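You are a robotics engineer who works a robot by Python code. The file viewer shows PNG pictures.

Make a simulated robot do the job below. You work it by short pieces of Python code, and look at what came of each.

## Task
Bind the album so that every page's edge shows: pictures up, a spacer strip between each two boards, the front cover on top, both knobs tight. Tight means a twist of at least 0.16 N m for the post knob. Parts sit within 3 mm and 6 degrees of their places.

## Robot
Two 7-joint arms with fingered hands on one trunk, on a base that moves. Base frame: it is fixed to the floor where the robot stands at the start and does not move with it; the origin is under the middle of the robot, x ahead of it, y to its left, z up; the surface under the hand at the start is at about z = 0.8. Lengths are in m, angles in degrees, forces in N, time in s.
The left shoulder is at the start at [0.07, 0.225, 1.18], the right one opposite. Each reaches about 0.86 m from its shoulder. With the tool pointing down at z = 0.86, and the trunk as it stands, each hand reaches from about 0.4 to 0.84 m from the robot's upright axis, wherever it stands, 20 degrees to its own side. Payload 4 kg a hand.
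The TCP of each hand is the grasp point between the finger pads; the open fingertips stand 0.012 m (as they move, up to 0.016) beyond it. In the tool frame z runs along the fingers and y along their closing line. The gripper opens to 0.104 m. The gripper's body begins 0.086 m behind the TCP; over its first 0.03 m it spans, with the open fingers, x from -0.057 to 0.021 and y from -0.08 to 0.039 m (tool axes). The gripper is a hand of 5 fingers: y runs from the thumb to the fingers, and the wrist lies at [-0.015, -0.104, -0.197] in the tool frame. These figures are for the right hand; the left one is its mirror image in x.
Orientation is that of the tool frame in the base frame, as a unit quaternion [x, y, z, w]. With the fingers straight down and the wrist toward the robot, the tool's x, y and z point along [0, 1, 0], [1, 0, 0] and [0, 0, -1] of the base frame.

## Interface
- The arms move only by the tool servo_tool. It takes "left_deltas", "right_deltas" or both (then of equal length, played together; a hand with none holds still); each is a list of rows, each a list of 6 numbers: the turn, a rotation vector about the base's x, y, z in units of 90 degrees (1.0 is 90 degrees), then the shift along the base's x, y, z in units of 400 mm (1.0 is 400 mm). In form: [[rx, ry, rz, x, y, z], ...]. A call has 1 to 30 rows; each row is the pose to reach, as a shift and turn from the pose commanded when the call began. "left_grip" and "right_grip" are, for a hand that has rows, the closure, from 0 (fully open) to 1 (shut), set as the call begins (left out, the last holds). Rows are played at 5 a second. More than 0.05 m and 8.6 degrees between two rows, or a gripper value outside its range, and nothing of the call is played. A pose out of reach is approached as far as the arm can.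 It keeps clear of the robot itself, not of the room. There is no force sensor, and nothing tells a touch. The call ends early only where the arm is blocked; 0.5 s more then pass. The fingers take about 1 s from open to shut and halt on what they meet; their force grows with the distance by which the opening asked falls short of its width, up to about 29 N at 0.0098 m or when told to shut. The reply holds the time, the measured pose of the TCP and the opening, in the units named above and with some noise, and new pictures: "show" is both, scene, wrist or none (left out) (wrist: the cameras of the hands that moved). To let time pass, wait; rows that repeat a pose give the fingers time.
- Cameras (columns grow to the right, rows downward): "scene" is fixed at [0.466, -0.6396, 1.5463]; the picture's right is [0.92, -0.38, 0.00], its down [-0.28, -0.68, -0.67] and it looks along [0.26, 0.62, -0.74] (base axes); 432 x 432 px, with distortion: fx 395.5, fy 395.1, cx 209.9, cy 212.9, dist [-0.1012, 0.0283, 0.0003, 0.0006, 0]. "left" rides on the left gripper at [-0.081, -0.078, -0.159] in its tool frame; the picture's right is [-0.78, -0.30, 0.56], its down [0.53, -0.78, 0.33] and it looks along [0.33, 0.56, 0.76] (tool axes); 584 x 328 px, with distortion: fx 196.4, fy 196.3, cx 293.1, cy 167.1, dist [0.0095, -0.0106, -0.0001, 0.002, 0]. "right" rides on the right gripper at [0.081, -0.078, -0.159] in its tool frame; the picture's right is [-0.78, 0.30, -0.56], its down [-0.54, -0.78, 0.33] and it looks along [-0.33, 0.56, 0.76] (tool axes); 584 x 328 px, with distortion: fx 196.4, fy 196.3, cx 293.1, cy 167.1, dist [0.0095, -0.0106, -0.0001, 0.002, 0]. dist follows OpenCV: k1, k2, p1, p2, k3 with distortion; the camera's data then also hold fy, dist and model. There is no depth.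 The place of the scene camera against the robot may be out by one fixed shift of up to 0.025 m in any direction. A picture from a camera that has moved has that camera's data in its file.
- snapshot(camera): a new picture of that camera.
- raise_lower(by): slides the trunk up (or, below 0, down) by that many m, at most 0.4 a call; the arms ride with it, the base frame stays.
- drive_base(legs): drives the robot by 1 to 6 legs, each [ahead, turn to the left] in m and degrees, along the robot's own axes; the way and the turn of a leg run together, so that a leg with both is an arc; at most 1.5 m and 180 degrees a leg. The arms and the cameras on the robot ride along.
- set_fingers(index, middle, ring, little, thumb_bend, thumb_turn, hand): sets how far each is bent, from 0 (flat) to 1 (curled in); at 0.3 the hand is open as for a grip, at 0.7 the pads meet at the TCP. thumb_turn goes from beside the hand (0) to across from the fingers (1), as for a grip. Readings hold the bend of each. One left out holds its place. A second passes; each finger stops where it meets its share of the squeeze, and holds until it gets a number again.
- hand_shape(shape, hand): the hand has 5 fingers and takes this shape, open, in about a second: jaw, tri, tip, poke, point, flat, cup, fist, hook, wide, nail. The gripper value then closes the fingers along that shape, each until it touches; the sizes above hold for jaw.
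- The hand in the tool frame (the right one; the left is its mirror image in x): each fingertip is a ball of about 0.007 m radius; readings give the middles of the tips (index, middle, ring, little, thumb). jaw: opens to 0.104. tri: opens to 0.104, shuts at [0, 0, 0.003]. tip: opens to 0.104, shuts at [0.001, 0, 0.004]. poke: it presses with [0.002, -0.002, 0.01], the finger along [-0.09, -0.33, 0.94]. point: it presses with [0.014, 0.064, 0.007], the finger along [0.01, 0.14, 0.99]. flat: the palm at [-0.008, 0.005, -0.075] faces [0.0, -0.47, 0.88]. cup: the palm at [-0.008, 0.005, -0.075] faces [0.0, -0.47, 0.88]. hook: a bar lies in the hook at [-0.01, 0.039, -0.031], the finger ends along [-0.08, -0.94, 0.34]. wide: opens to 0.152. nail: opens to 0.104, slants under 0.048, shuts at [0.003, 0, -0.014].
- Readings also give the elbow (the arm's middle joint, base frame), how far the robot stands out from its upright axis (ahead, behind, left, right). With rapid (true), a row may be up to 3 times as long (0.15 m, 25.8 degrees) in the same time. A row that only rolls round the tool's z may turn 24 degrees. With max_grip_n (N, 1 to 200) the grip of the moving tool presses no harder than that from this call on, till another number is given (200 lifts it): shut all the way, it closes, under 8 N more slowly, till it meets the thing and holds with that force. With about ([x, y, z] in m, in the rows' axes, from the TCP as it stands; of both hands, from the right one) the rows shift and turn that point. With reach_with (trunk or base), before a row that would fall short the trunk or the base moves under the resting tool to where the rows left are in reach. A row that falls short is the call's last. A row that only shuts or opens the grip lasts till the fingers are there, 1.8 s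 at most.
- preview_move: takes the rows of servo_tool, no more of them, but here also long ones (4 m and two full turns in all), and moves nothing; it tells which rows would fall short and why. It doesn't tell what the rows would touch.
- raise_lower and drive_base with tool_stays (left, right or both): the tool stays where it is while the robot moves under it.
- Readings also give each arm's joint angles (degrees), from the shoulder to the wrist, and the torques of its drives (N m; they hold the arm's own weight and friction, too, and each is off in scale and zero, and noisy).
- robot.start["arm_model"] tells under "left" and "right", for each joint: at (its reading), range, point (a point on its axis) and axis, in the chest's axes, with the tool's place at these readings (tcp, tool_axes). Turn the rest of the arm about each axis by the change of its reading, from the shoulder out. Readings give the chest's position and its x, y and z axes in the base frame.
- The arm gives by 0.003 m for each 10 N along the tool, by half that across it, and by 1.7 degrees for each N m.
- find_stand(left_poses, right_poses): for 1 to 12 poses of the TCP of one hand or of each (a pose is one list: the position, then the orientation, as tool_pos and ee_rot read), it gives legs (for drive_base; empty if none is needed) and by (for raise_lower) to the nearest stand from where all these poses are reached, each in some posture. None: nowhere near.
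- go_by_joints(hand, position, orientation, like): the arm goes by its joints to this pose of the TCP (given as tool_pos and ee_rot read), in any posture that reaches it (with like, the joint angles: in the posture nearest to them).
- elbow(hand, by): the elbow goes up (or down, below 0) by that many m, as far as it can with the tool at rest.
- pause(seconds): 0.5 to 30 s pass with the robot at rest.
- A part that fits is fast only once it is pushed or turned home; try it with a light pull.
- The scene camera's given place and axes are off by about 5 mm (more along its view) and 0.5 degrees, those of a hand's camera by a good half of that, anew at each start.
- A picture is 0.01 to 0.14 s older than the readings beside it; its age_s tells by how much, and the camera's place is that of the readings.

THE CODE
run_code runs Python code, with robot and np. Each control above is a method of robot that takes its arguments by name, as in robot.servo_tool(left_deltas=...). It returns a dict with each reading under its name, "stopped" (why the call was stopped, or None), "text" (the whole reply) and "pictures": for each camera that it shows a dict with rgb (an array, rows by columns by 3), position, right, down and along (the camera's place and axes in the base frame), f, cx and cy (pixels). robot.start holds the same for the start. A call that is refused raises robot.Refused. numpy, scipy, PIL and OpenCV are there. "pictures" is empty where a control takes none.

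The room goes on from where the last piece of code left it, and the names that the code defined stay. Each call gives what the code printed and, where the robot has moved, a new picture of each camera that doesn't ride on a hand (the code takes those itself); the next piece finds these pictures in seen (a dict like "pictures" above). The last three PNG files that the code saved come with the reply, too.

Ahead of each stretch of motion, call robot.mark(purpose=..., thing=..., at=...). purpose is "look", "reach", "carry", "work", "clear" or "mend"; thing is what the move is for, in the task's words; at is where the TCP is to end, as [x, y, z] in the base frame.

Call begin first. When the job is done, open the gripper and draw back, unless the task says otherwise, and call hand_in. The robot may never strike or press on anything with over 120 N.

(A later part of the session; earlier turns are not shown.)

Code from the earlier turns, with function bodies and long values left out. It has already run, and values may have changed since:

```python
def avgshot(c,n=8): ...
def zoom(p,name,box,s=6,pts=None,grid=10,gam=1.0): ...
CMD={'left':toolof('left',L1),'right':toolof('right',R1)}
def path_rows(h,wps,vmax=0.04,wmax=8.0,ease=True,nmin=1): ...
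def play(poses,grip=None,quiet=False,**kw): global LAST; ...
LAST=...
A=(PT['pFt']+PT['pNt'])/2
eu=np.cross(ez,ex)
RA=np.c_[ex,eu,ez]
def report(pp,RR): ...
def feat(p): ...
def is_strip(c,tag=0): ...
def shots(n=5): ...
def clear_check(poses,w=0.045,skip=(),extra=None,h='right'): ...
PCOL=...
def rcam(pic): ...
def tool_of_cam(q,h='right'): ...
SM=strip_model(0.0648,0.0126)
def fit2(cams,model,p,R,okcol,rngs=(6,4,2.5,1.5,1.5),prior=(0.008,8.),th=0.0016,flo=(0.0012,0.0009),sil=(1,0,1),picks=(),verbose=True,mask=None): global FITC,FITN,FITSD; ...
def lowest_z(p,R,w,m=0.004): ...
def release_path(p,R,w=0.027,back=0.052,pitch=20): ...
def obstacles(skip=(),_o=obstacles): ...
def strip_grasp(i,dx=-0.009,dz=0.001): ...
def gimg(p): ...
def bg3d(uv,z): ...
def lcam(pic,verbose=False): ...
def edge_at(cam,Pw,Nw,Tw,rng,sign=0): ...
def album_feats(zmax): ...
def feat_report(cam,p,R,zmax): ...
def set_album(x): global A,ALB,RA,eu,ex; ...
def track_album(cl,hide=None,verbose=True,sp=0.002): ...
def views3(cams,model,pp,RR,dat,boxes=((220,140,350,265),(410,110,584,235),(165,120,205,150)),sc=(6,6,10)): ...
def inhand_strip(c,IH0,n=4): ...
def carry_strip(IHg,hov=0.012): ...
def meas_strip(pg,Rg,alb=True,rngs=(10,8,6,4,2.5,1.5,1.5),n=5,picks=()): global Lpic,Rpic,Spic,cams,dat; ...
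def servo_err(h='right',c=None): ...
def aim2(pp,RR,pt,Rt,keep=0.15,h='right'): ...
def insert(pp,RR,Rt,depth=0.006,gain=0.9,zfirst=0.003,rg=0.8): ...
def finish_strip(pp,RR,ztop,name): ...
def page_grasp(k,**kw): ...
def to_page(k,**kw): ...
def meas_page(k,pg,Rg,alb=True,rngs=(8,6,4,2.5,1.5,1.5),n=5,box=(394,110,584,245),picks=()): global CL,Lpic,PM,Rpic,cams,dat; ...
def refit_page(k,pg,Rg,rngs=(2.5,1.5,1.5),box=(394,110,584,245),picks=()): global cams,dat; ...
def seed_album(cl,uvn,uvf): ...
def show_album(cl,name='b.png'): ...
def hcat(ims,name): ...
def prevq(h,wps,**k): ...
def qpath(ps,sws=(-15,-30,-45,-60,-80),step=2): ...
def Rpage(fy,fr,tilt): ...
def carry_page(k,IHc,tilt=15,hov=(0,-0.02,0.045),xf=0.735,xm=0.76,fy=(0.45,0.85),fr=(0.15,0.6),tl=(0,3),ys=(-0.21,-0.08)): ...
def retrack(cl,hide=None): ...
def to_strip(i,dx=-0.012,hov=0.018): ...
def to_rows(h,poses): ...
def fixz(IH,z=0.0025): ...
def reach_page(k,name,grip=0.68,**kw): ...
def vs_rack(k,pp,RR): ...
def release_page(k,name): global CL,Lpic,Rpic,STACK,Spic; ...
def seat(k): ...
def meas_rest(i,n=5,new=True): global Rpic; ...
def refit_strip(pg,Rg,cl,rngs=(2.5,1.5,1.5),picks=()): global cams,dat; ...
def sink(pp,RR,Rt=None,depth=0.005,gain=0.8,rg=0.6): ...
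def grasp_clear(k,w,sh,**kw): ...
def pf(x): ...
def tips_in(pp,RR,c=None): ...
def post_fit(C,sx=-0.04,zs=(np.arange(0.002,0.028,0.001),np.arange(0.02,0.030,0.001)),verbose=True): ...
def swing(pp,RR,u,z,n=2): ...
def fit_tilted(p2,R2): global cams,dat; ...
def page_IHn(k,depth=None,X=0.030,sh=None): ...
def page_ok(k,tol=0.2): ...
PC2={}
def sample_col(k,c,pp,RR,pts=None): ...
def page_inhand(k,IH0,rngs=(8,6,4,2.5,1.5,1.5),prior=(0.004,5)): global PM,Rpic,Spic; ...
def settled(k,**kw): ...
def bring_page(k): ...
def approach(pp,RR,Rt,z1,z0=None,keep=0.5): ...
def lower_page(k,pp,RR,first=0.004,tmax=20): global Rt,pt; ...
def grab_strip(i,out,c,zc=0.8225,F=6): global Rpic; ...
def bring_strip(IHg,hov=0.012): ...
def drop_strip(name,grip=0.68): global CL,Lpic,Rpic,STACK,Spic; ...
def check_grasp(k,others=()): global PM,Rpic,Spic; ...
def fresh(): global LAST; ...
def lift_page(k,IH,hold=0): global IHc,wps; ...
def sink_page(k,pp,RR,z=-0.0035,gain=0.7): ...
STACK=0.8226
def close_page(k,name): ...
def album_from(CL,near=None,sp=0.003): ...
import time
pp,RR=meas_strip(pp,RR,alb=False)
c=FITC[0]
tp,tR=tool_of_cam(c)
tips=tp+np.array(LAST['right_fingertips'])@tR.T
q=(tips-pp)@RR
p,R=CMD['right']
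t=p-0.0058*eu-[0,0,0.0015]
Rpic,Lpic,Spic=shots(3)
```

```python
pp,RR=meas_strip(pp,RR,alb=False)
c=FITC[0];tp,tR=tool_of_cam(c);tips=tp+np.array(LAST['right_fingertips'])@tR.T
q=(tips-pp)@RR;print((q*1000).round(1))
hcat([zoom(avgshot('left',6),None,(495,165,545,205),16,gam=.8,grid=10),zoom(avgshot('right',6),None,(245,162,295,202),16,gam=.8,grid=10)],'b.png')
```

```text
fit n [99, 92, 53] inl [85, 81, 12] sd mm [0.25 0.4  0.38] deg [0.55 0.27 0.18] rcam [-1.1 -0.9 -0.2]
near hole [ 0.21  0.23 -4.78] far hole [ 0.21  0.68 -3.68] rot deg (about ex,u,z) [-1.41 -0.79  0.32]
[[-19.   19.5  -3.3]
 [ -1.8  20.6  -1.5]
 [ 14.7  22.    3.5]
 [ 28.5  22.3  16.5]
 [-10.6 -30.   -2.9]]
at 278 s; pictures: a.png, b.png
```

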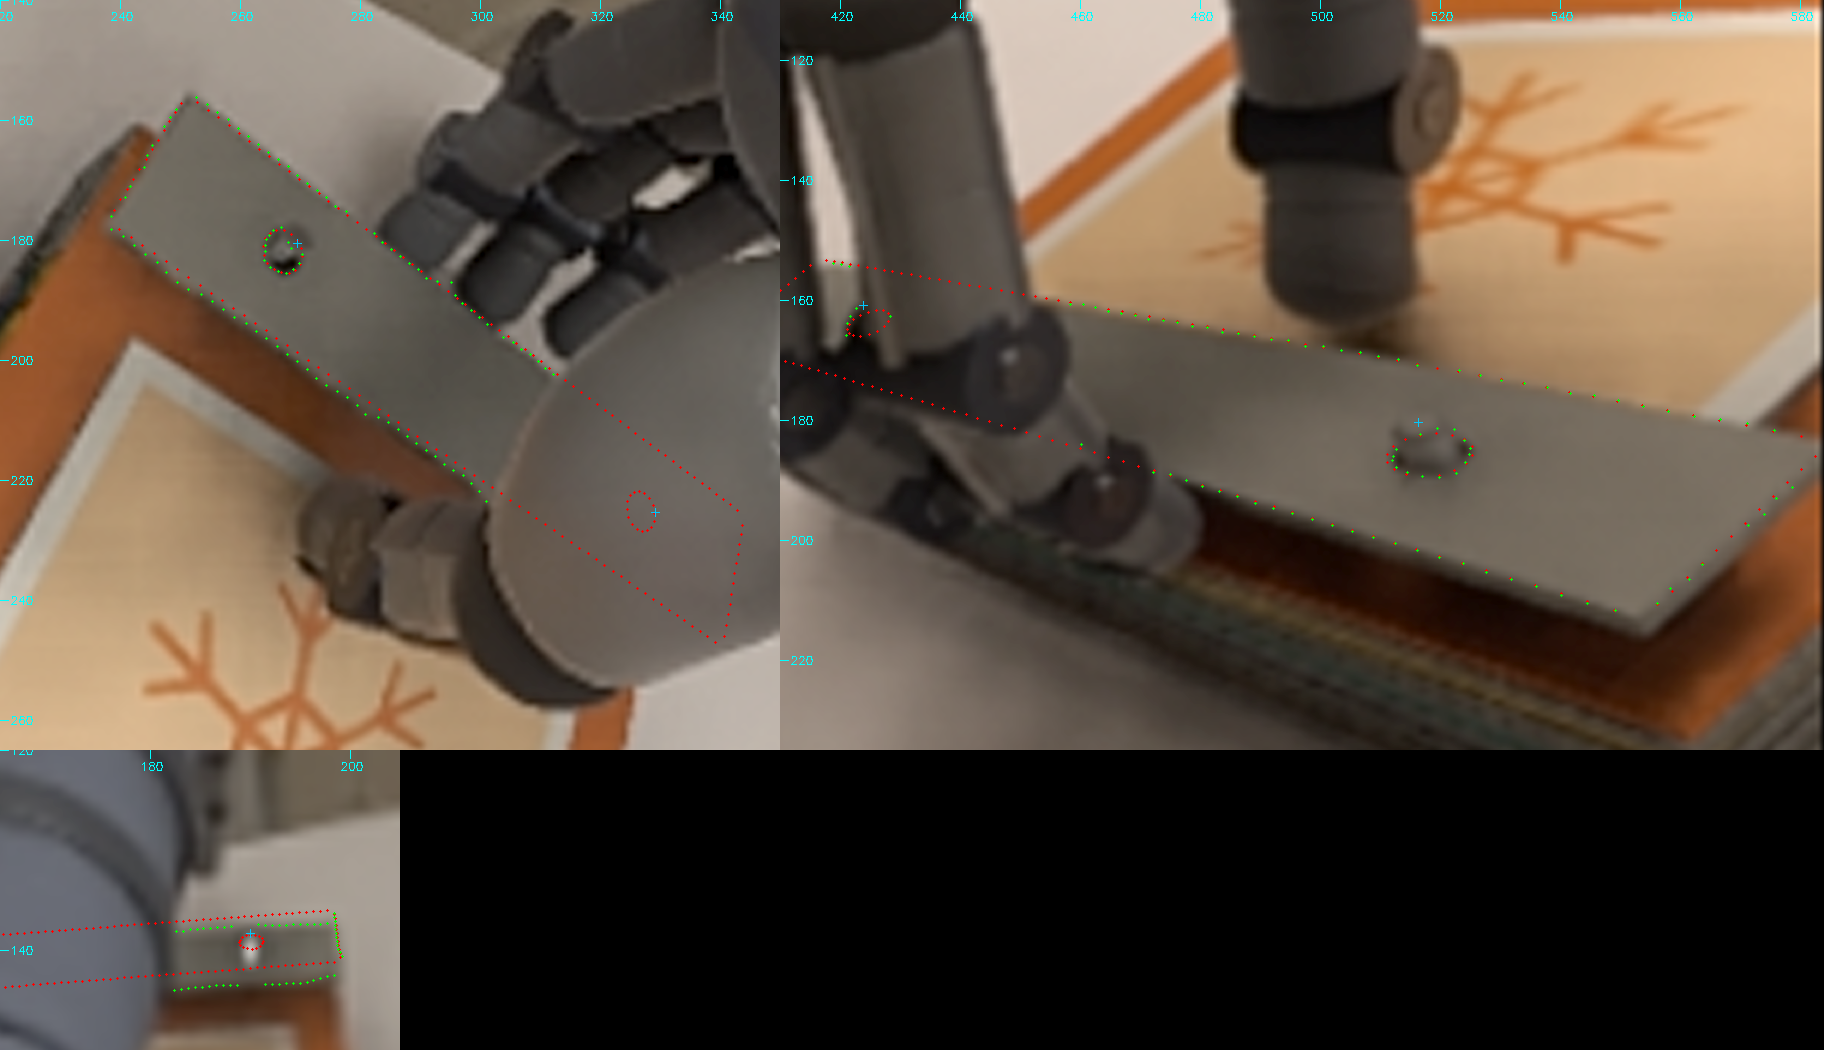

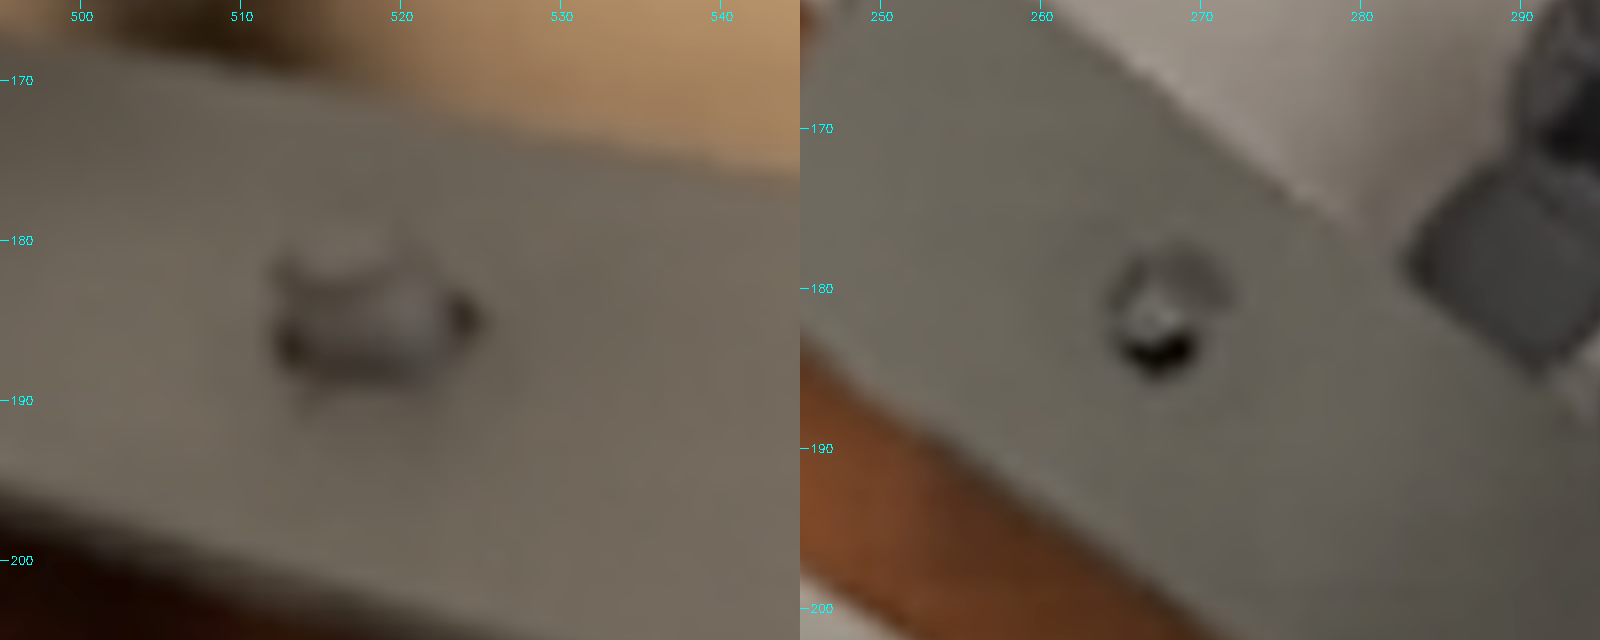

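```python
Sp=avgshot('scene',10);Lp=avgshot('left',8)
hcat([zoom(Sp,None,(172,122,212,162),20,gam=.8,grid=10),zoom(Lp,None,(400,140,460,190),16,gam=.6,grid=10)],'b.png')
```

```text
at 278 s; pictures: b.png
```

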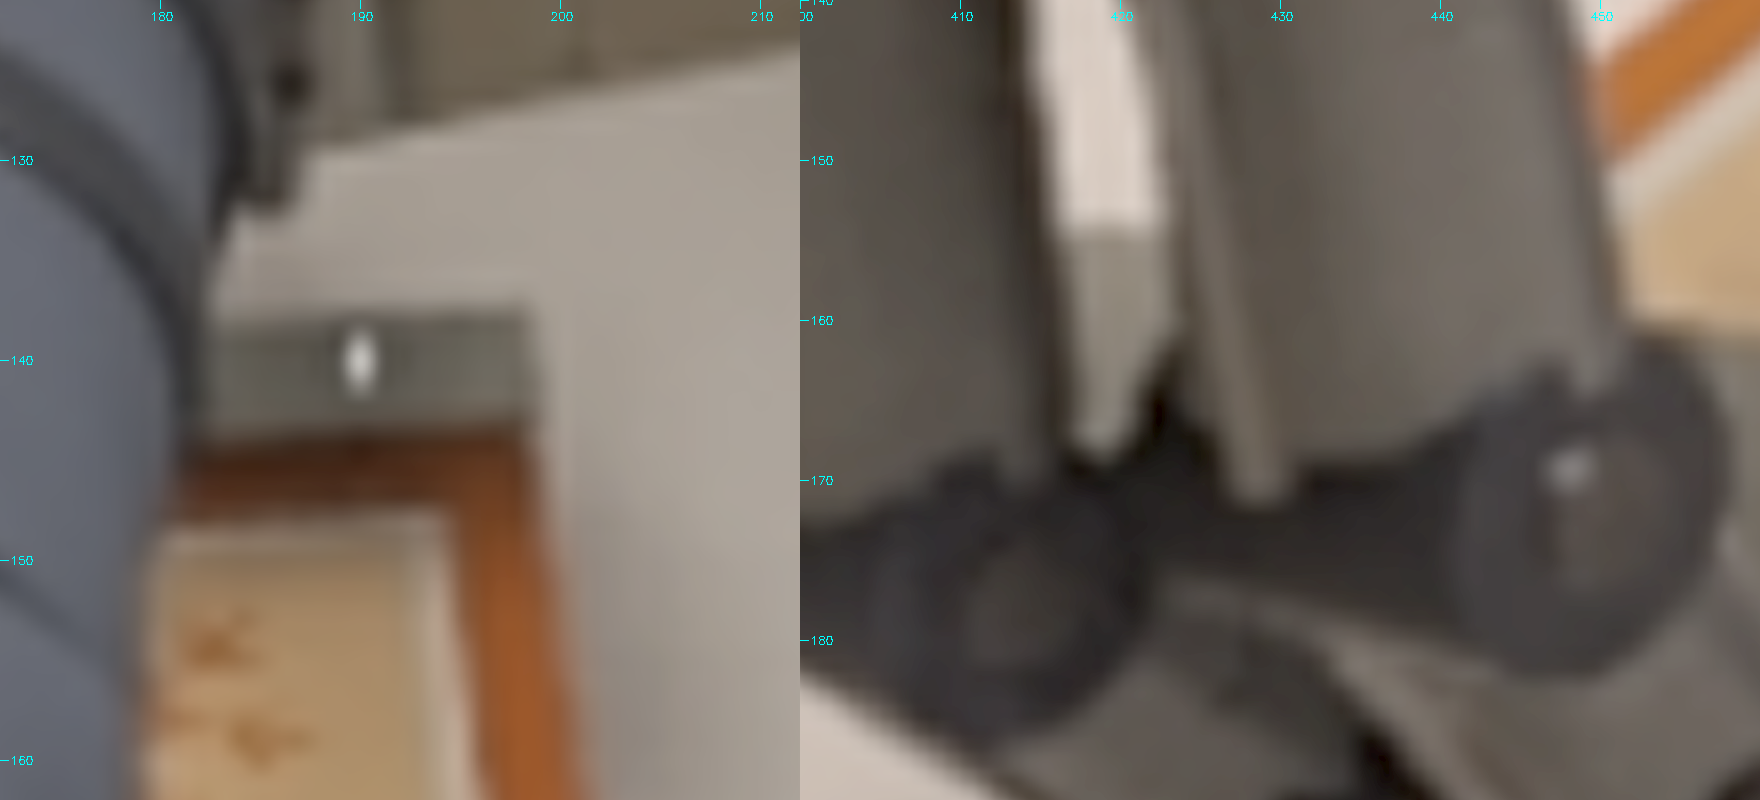

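```python
p,R=CMD['right'];t=p+0.004*eu+[0,0,0.003]
robot.mark(purpose='clear',thing='spacer strip 7',at=t.tolist())
r=play({'right':[(p+0.002*eu,R),(t,R)]})
Rpic,Lpic,Spic=shots(3);CL=lcam(Lpic)
hcat([zoom(Rpic,None,(190,130,370,295),5,gam=.8,grid=20),zoom(Lpic,None,(394,100,584,265),5,gam=.8,grid=20)],'a.png')
```

```text
t 278.9 stopped=None
 right p=[0.7283 0.2403 0.8487] dp=[-0.2 -1.4  0.1] dR=[ 0.02 -0.    0.15] w=0.0302 q=[67.4, 5.1, -75.7, 61.2, 70.6, -51.2, -14.4] elbow=[0.5617, -0.1373, 1.0576]
at 279 s; pictures: scene, a.png
```

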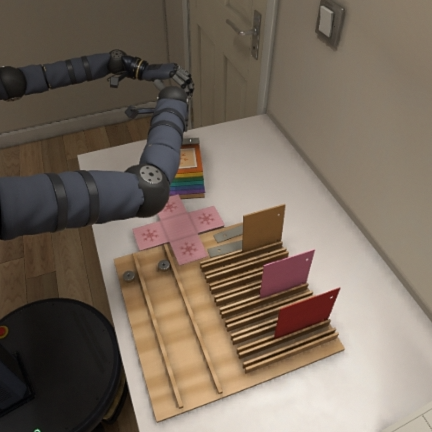

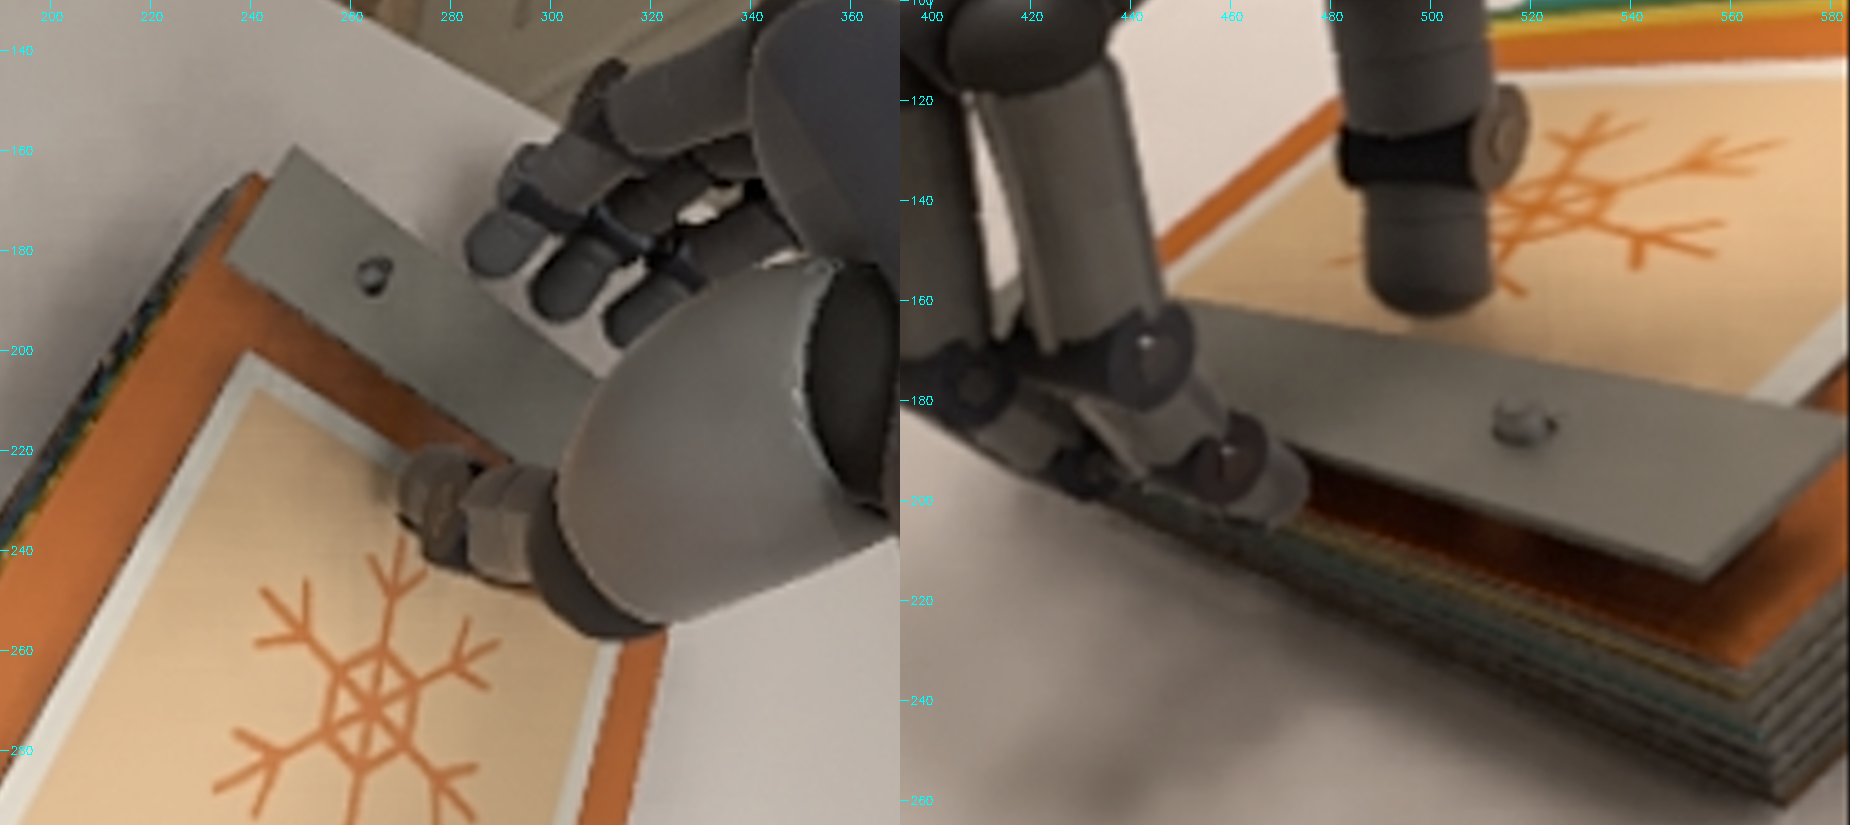

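```python
pp,RR=meas_strip(pp-[0,0,0.0005],RR,alb=False)
c=FITC[0];tp,tR=tool_of_cam(c);tips=tp+np.array(LAST['right_fingertips'])@tR.T
print(((tips-pp)@RA*1000).round(1))
hcat([zoom(avgshot('left',8),None,(495,165,545,205),16,gam=.8,grid=10),zoom(avgshot('right',8),None,(245,165,295,205),16,gam=.8,grid=10)],'b.png')
```

```text
fit n [99, 99, 52] inl [83, 84, 52] sd mm [0.23 0.39 0.36] deg [0.53 0.27 0.19] rcam [-0.4 -0.1  0.1]
near hole [ 0.98 -0.88 -6.24] far hole [ 0.98 -1.14 -6.32] rot deg (about ex,u,z) [-2.12  0.06 -0.19]
[[-19.4  22.3  -0.5]
 [ -2.2  23.6   1.5]
 [ 14.2  25.2   6.6]
 [ 27.9  25.9  19.8]
 [-10.8 -27.1   1.2]]
at 279 s; pictures: a.png, b.png
```

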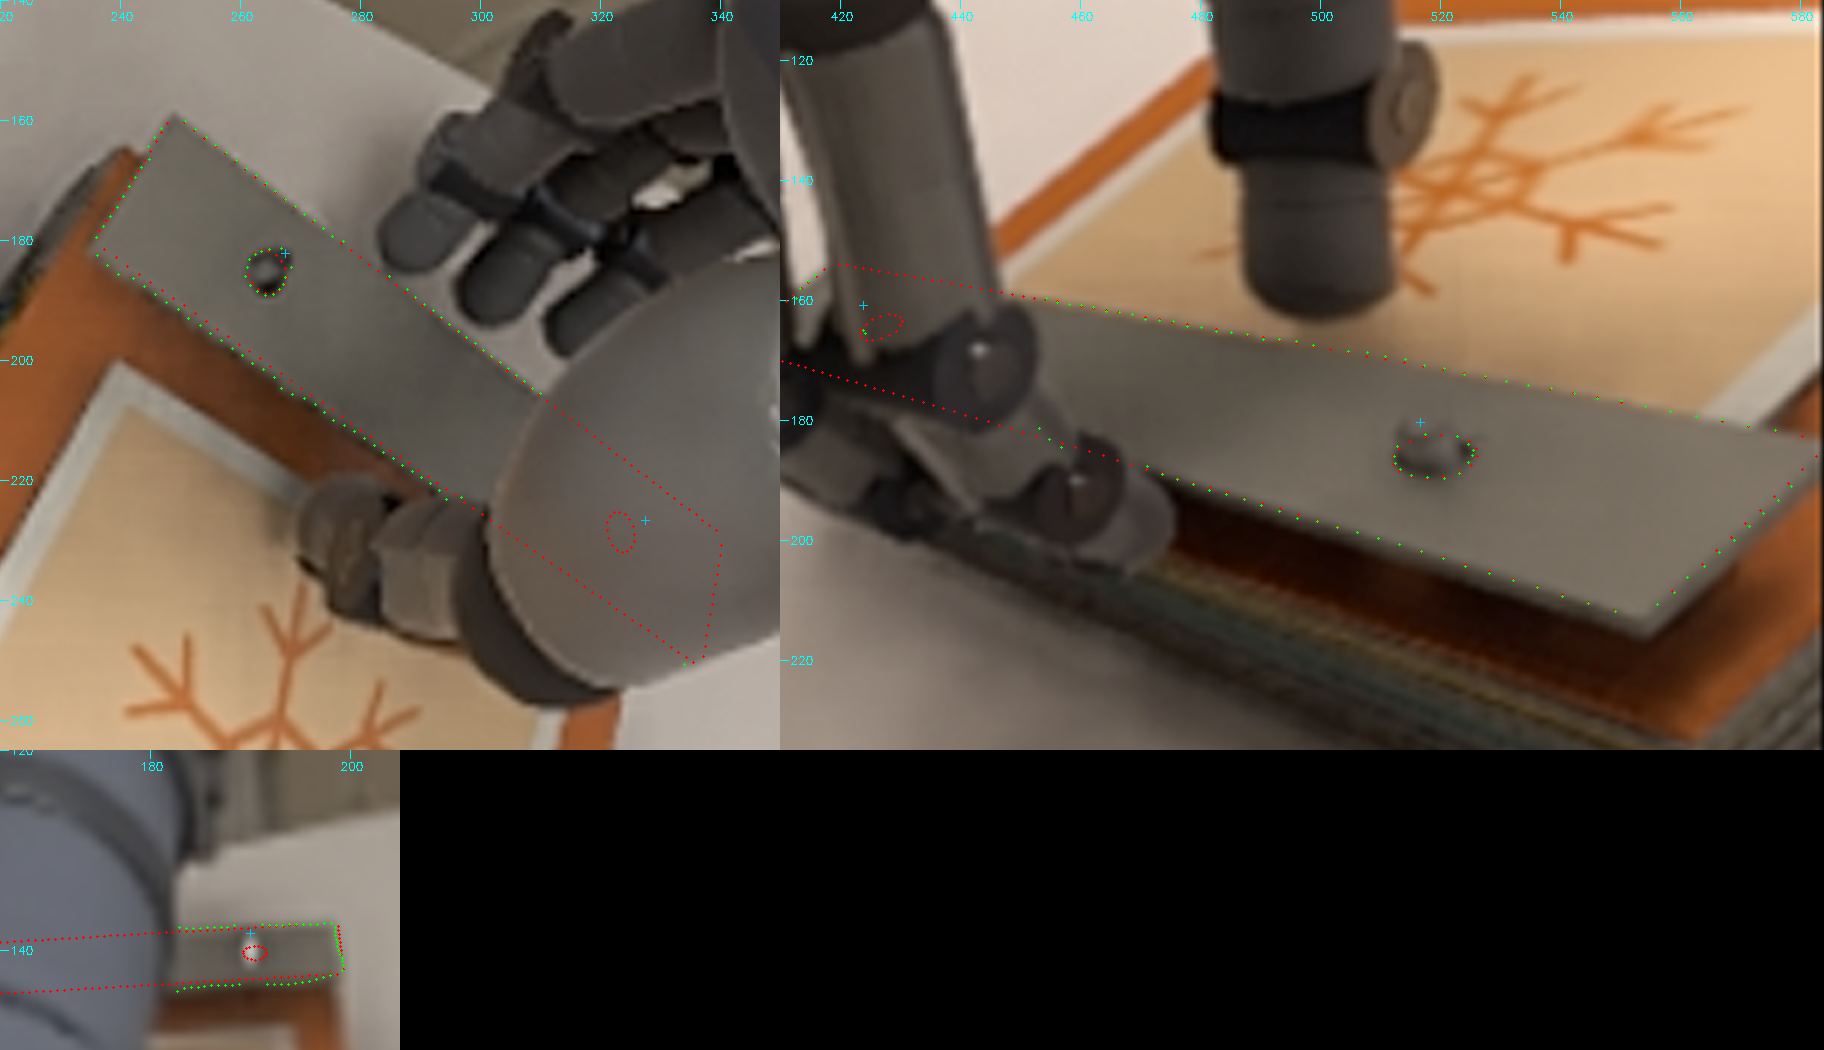

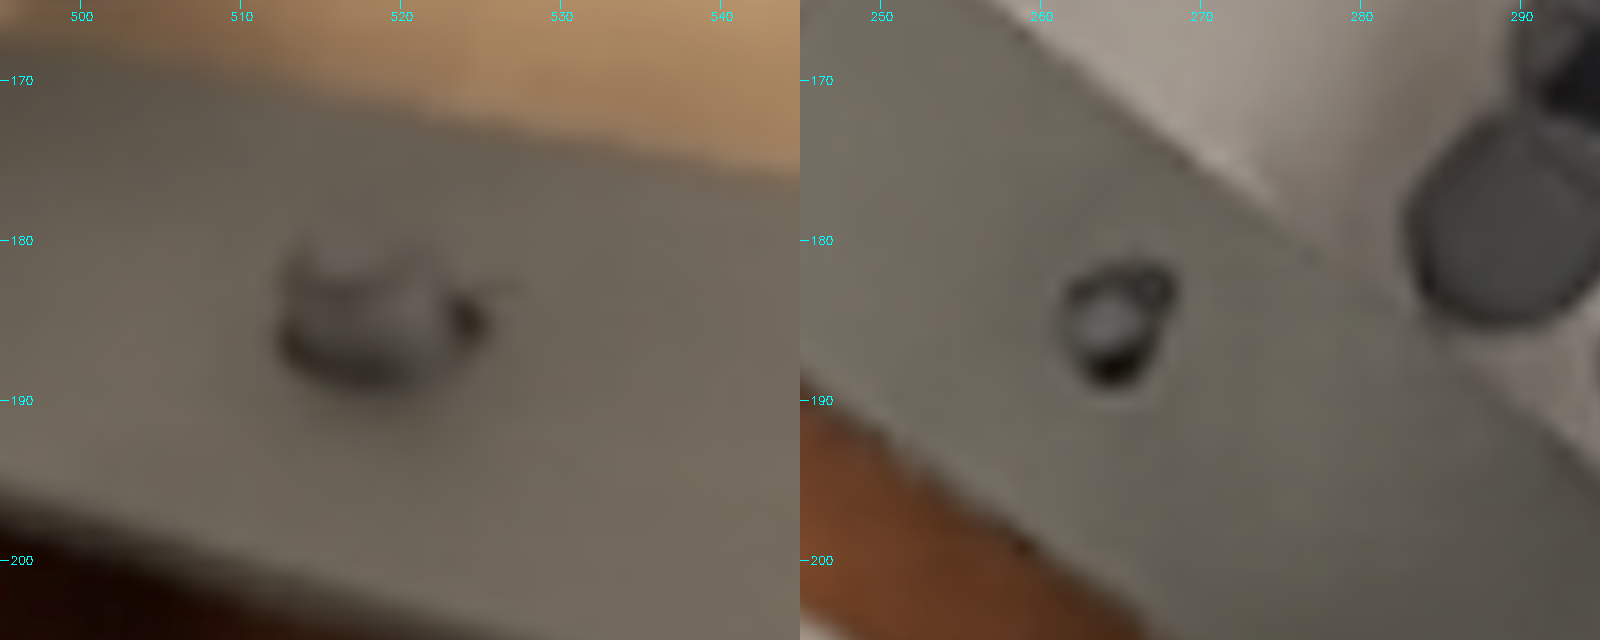

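```python
p,R=CMD['right']
w=lambda a,b,c_:(p+RA@np.array([a,b,c_])/1000,R)
rows=[w(1,0.5,7),w(4,-7,11),w(8,-17,11),w(10.5,-23.3,10.5),w(10.3,-23,8),w(9.6,-22.5,5.5),w(9,-22,3.5)]
robot.mark(purpose='mend',thing='spacer strip 7',at=rows[-1][0].tolist())
r=play({'right':rows});print(r['right_fingertips'])
Rpic,Lpic,Spic=shots(3);CL=lcam(Lpic)
hcat([zoom(Rpic,None,(190,130,370,295),5,gam=.8,grid=20),zoom(Lpic,None,(394,100,584,265),5,gam=.8,grid=20)],'a.png')
```

```text
t 280.7 stopped=None
 right p=[0.7324 0.2174 0.8511] dp=[ 1.8 -0.6 -1. ] dR=[ 0.02 -0.    0.15] w=0.0302 q=[66.8, 9.2, -74.8, 65.8, 70.5, -52.3, -14.2] elbow=[0.5657, -0.162, 1.0541]
[[0.0066, 0.0237, 0.0039], [-0.0112, 0.0244, 0.0043], [-0.028, 0.0251, 0.0], [-0.0423, 0.0253, -0.0124], [0.0003, -0.0257, 0.0028]]
at 281 s; pictures: scene, a.png
```

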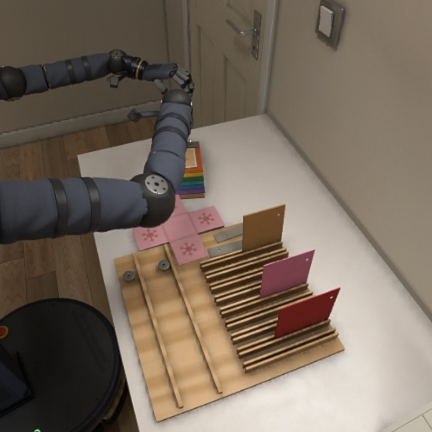

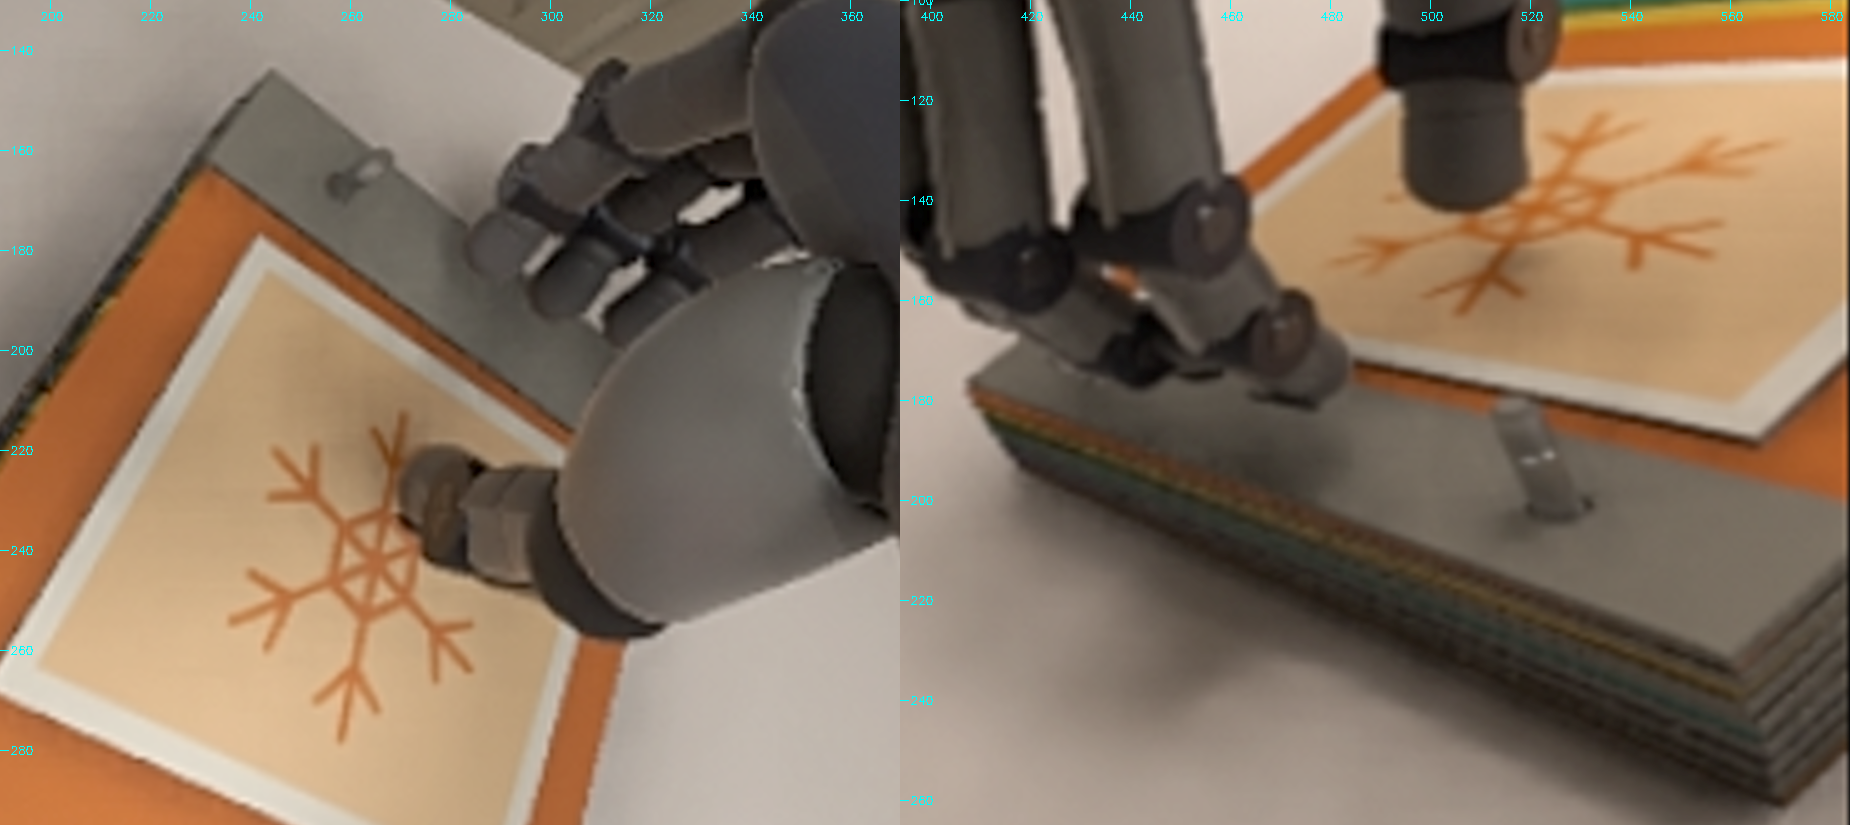

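```python
pp,RR,d=fit2([rcam(Rpic),CL],SM,np.r_[A[:2],STACK],RA,is_strip,rngs=(3,2,1.5),prior=(0.002,1.5),th=0.002,flo=(0.001,0.0007));report(pp,RR);print(pp[2],STACK)
wps=to_page('re');print(prevq('right',wps));print(PC2, PCOL)
```

```text
fit n [117, 103] inl [108, 90] sd mm [0.21 0.35 0.35] deg [0.55 0.21 0.13] rcam [-0.6  0.  -1. ]
near hole [ -0.74   0.78 -18.53] far hole [ -0.75  -0.17 -18.11] rot deg (about ex,u,z) [-1.87 -0.29 -0.69]
0.8293006351735198 0.8289
(True, 26, 'every row is in reach')
{'gr': [(np.float32(15.95417), np.float32(20.37269), np.float32(9.132658)), (np.float32(17.773926), np.float32(20.543577), np.float32(8.6587515)), (np.float32(17.712322), np.float32(23.561434), np.float32(10.706189))], 'ye': [(np.float32(110.240814), np.float32(72.240814), np.float32(14.558691)), (np.float32(108.23898), np.float32(69.9636), np.float32(13.107774)), (np.float32(104.324036), np.float32(67.07387), np.float32(13.056636))], 're': [(70, 20, 14), (100, 35, 28)], 'or': [(np.float32(95.962616), np.float32(40.631153), np.float32(10.962612)), (np.float32(91.00062), np.float32(37.22367), np.float32(8.446223)), (np.float32(82.89615), np.float32(35.896152), np.float32(9.095495))]} {'pu': (70, 38, 95), 'blu': (50, 64, 98), 'te': (28, 98, 88), 'gr': (36, 68, 40), 'ye': (140, 110, 20), 're': (110, 24, 18), 'pi': (150, 80, 100), 'cov': (120, 82, 45), 'or': (140, 60, 14)}
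at 281 s; pictures: scene
```

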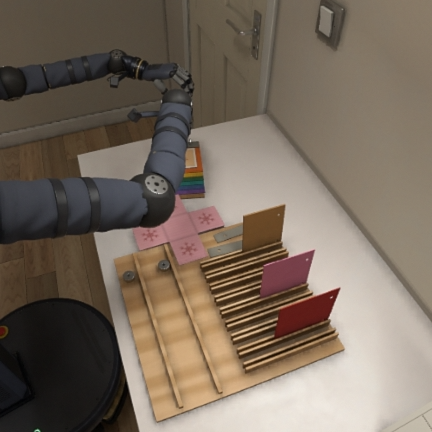

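```python
clear_check(path_rows('right',wps)[:-3],0.033)
r=reach_page('re','red page');p2,R2=check_grasp('re');retrack(lcam(avgshot('left',5)))
```

```text
clear {'re': (0.032, 22), 'pNt': (0.037, 0), 'pFt': (0.018, 0), 'layer4': (0.038, 0), 'layer5': (0.034, 0), 'layer6': (0.03, 0)}
t 286.6 stopped=None
 right p=[ 0.7434 -0.3869  0.9035] dp=[-1.1 -0.1 -0.1] dR=[-0.23  0.06  0.09] w=0.0302 q=[2.2, 56.5, -28.0, 109.8, -32.6, -90.4, 167.2] elbow=[0.3367, -0.4513, 0.9913]
fit n [102, 78] inl [97, 74] sd mm [0.51 0.37 0.48] deg [0.38 0.3  0.22] rcam [ 0.  -0.1  0. ]
re vs map [ 1.4 -0.9 -1.8] [-0.7 -0.  -0. ]
 tips (up, from free end, off face) [[39.4, 30.2, -24.9], [22.9, 24.3, -27.9], [8.9, 14.3, -30.2], [-0.2, -2.3, -30.5], [25.8, 31.0, 23.0]]
album mm [12.59 -0.44] deg -2.84 sd [0.26 0.2 ] {'p0-1': (-0.14, 14), 'p0+1': (-0.13, 14), 't0': (-2.02, 5), 'p1-1': (-0.03, 11), 'p1+1': (0.01, 13), 't1': (-0.01, 7), 'edge': (-0.06, 45)}
at 287 s; pictures: scene, a.png
```

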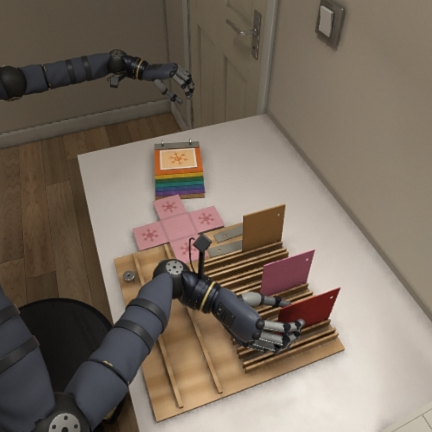

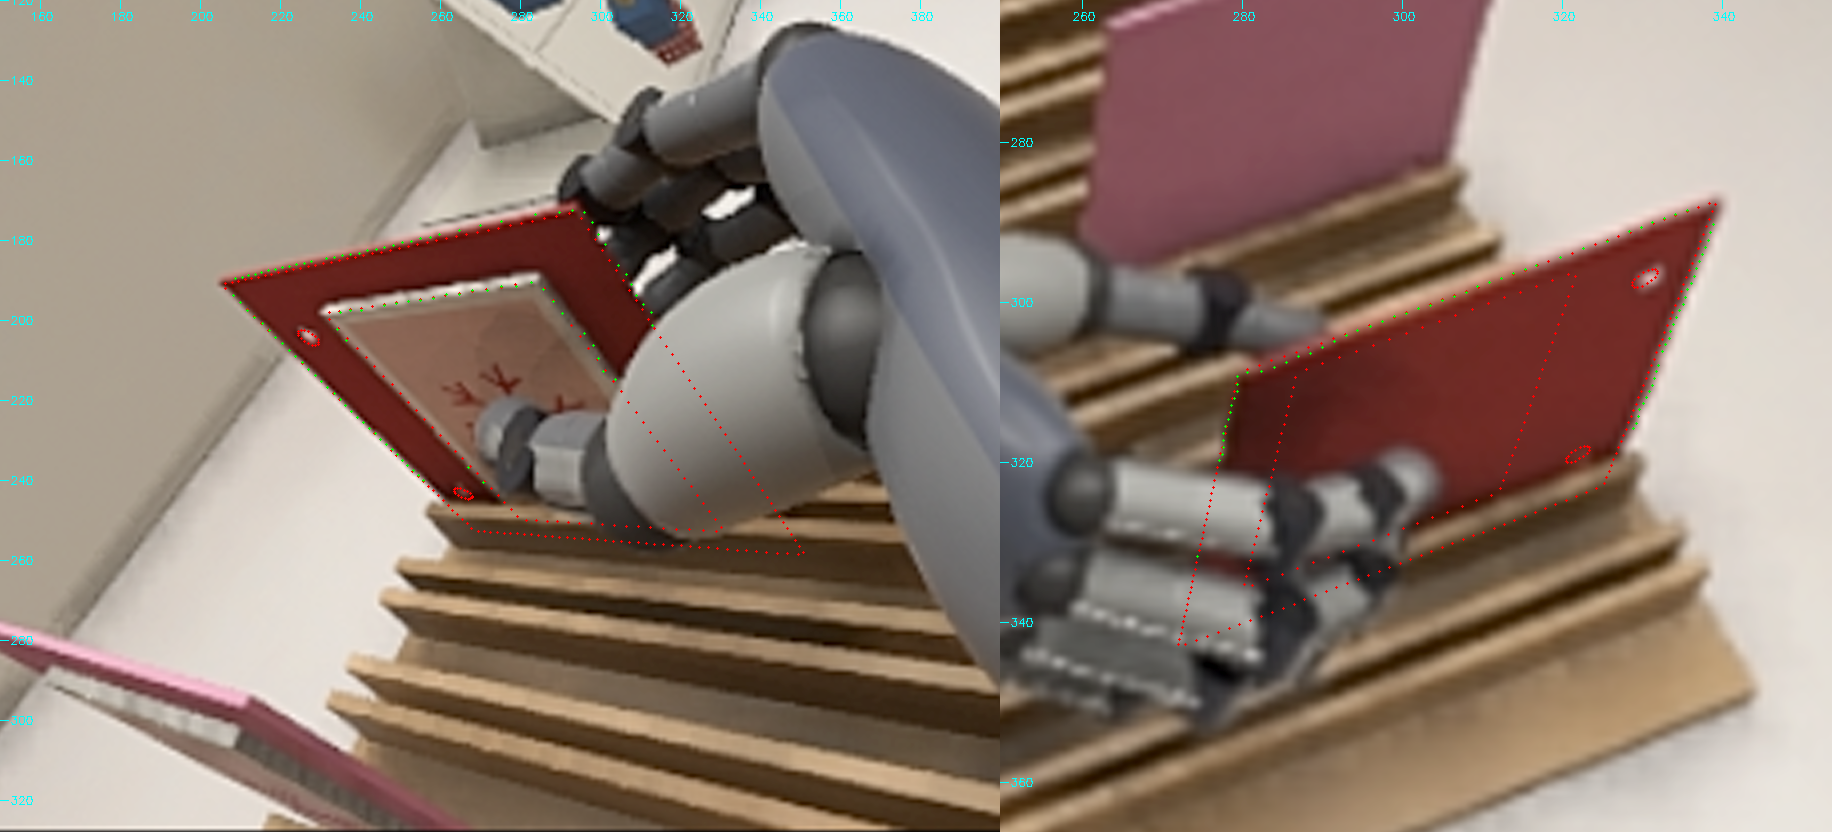

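```python
close_page('re','red page');pp,RR,IH=lift_page('re',settled('re',sh=0))
```

```text
t 288.1 stopped=None
 right p=[ 0.7433 -0.3867  0.9038] dp=[-1.2  0.1  0.2] dR=[-0.2   0.07  0.25] w=0.0013 q=[2.2, 56.6, -28.1, 109.9, -32.5, -90.4, 167.2] elbow=[0.3367, -0.4513, 0.9913]
[[0.0061, 0.0064, 0.0039], [-0.0108, 0.0052, 0.004], [-0.027, 0.0024, 0.0013], [-0.0425, 0.0067, -0.0129], [0.0004, -0.0108, 0.0027]]
t 289.4 stopped=None
 right p=[ 0.7468 -0.387   0.9403] dp=[ 2.3 -0.2  1.7] dR=[-0.13  0.15  0.14] w=0.0000 q=[-0.6, 54.4, -18.6, 114.5, -32.2, -89.7, 158.6] elbow=[0.3296, -0.4452, 0.9827]
[[0.0084, 0.0058, 0.0054], [-0.0119, 0.0036, 0.0032], [-0.0271, 0.0008, 0.0004], [-0.0415, 0.0007, -0.0132], [0.0016, -0.0077, 0.0031]]
fit n [163, 103] inl [146, 75] sd mm [0.5  0.35 0.54] deg [0.16 0.21 0.16] rcam [ 0.2  0.1 -0.1]
in hand vs guess: grip pt mm [1.9 2.  3.5] rot(page axes) [ 0.1 -2.8  0.2]
vs rack [ 3.4 -3.8 34.5] [ 1.   1.8 -2.2]
clear {'cov': (0.035, 13)}
clear {'pi': (0.022, 4), 'cov': (0.023, 7), 'slots': (0.029, 0)}
(True, 21, 'every row is in reach')
at 289 s; pictures: scene, a.png
```

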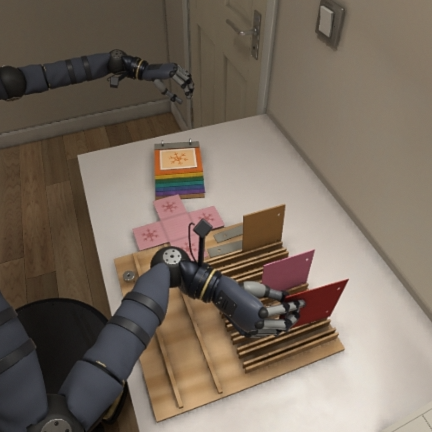

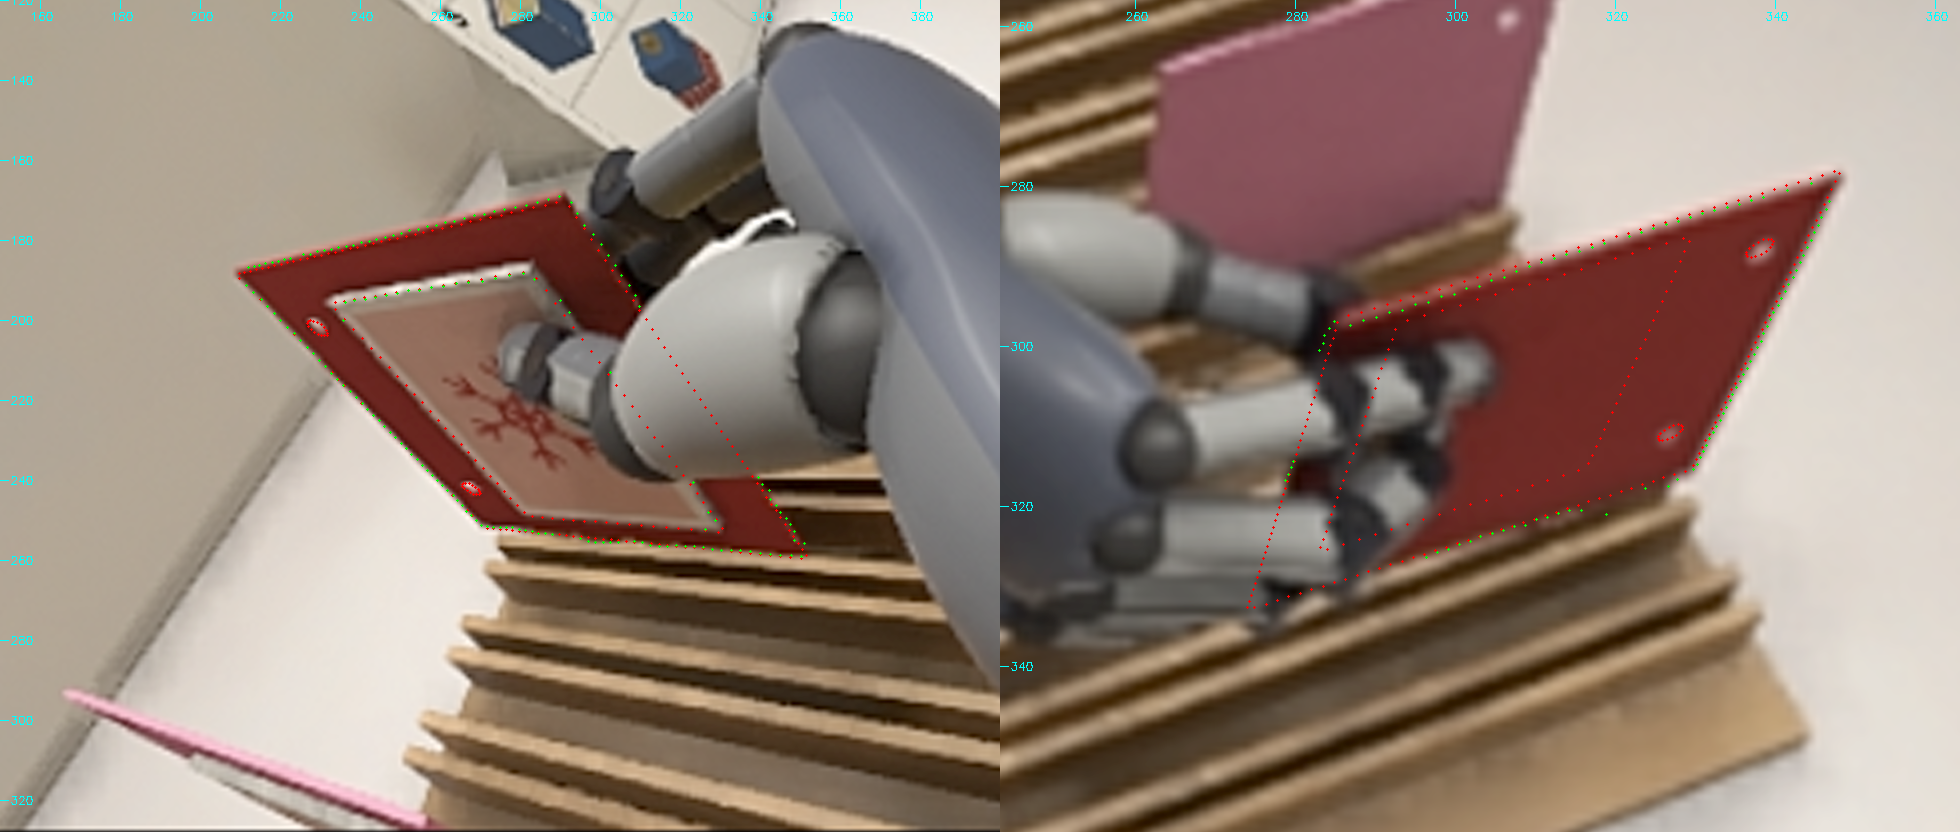

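```python
pp,RR=bring_page('re')
```

```text
t 294.3 stopped=None
 right p=[0.7383 0.136  0.9156] dp=[-0.5  0.4  2.9] dR=[ 0.17 -0.15  0.03] w=0.0000 q=[45.9, 14.9, -35.0, 84.1, 57.8, -88.2, 136.7] elbow=[0.5118, -0.2137, 0.9654]
[[0.0056, 0.0063, 0.0054], [-0.0101, 0.0043, 0.0028], [-0.0262, 0.0019, 0.0004], [-0.0415, 0.0007, -0.0132], [0.0001, -0.0086, 0.0035]]
fit n [174, 165] inl [142, 138] sd mm [0.23 0.48 0.25] deg [0.12 0.1  0.11] rcam [ 0.1 -0.5  0.3]
near hole [ -3.81 -22.96  42.34] far hole [ -3.83 -21.47  43.58] rot deg (about ex,u,z) [-17.79  -1.04   0.92]
at 294 s; pictures: scene, a.png
```

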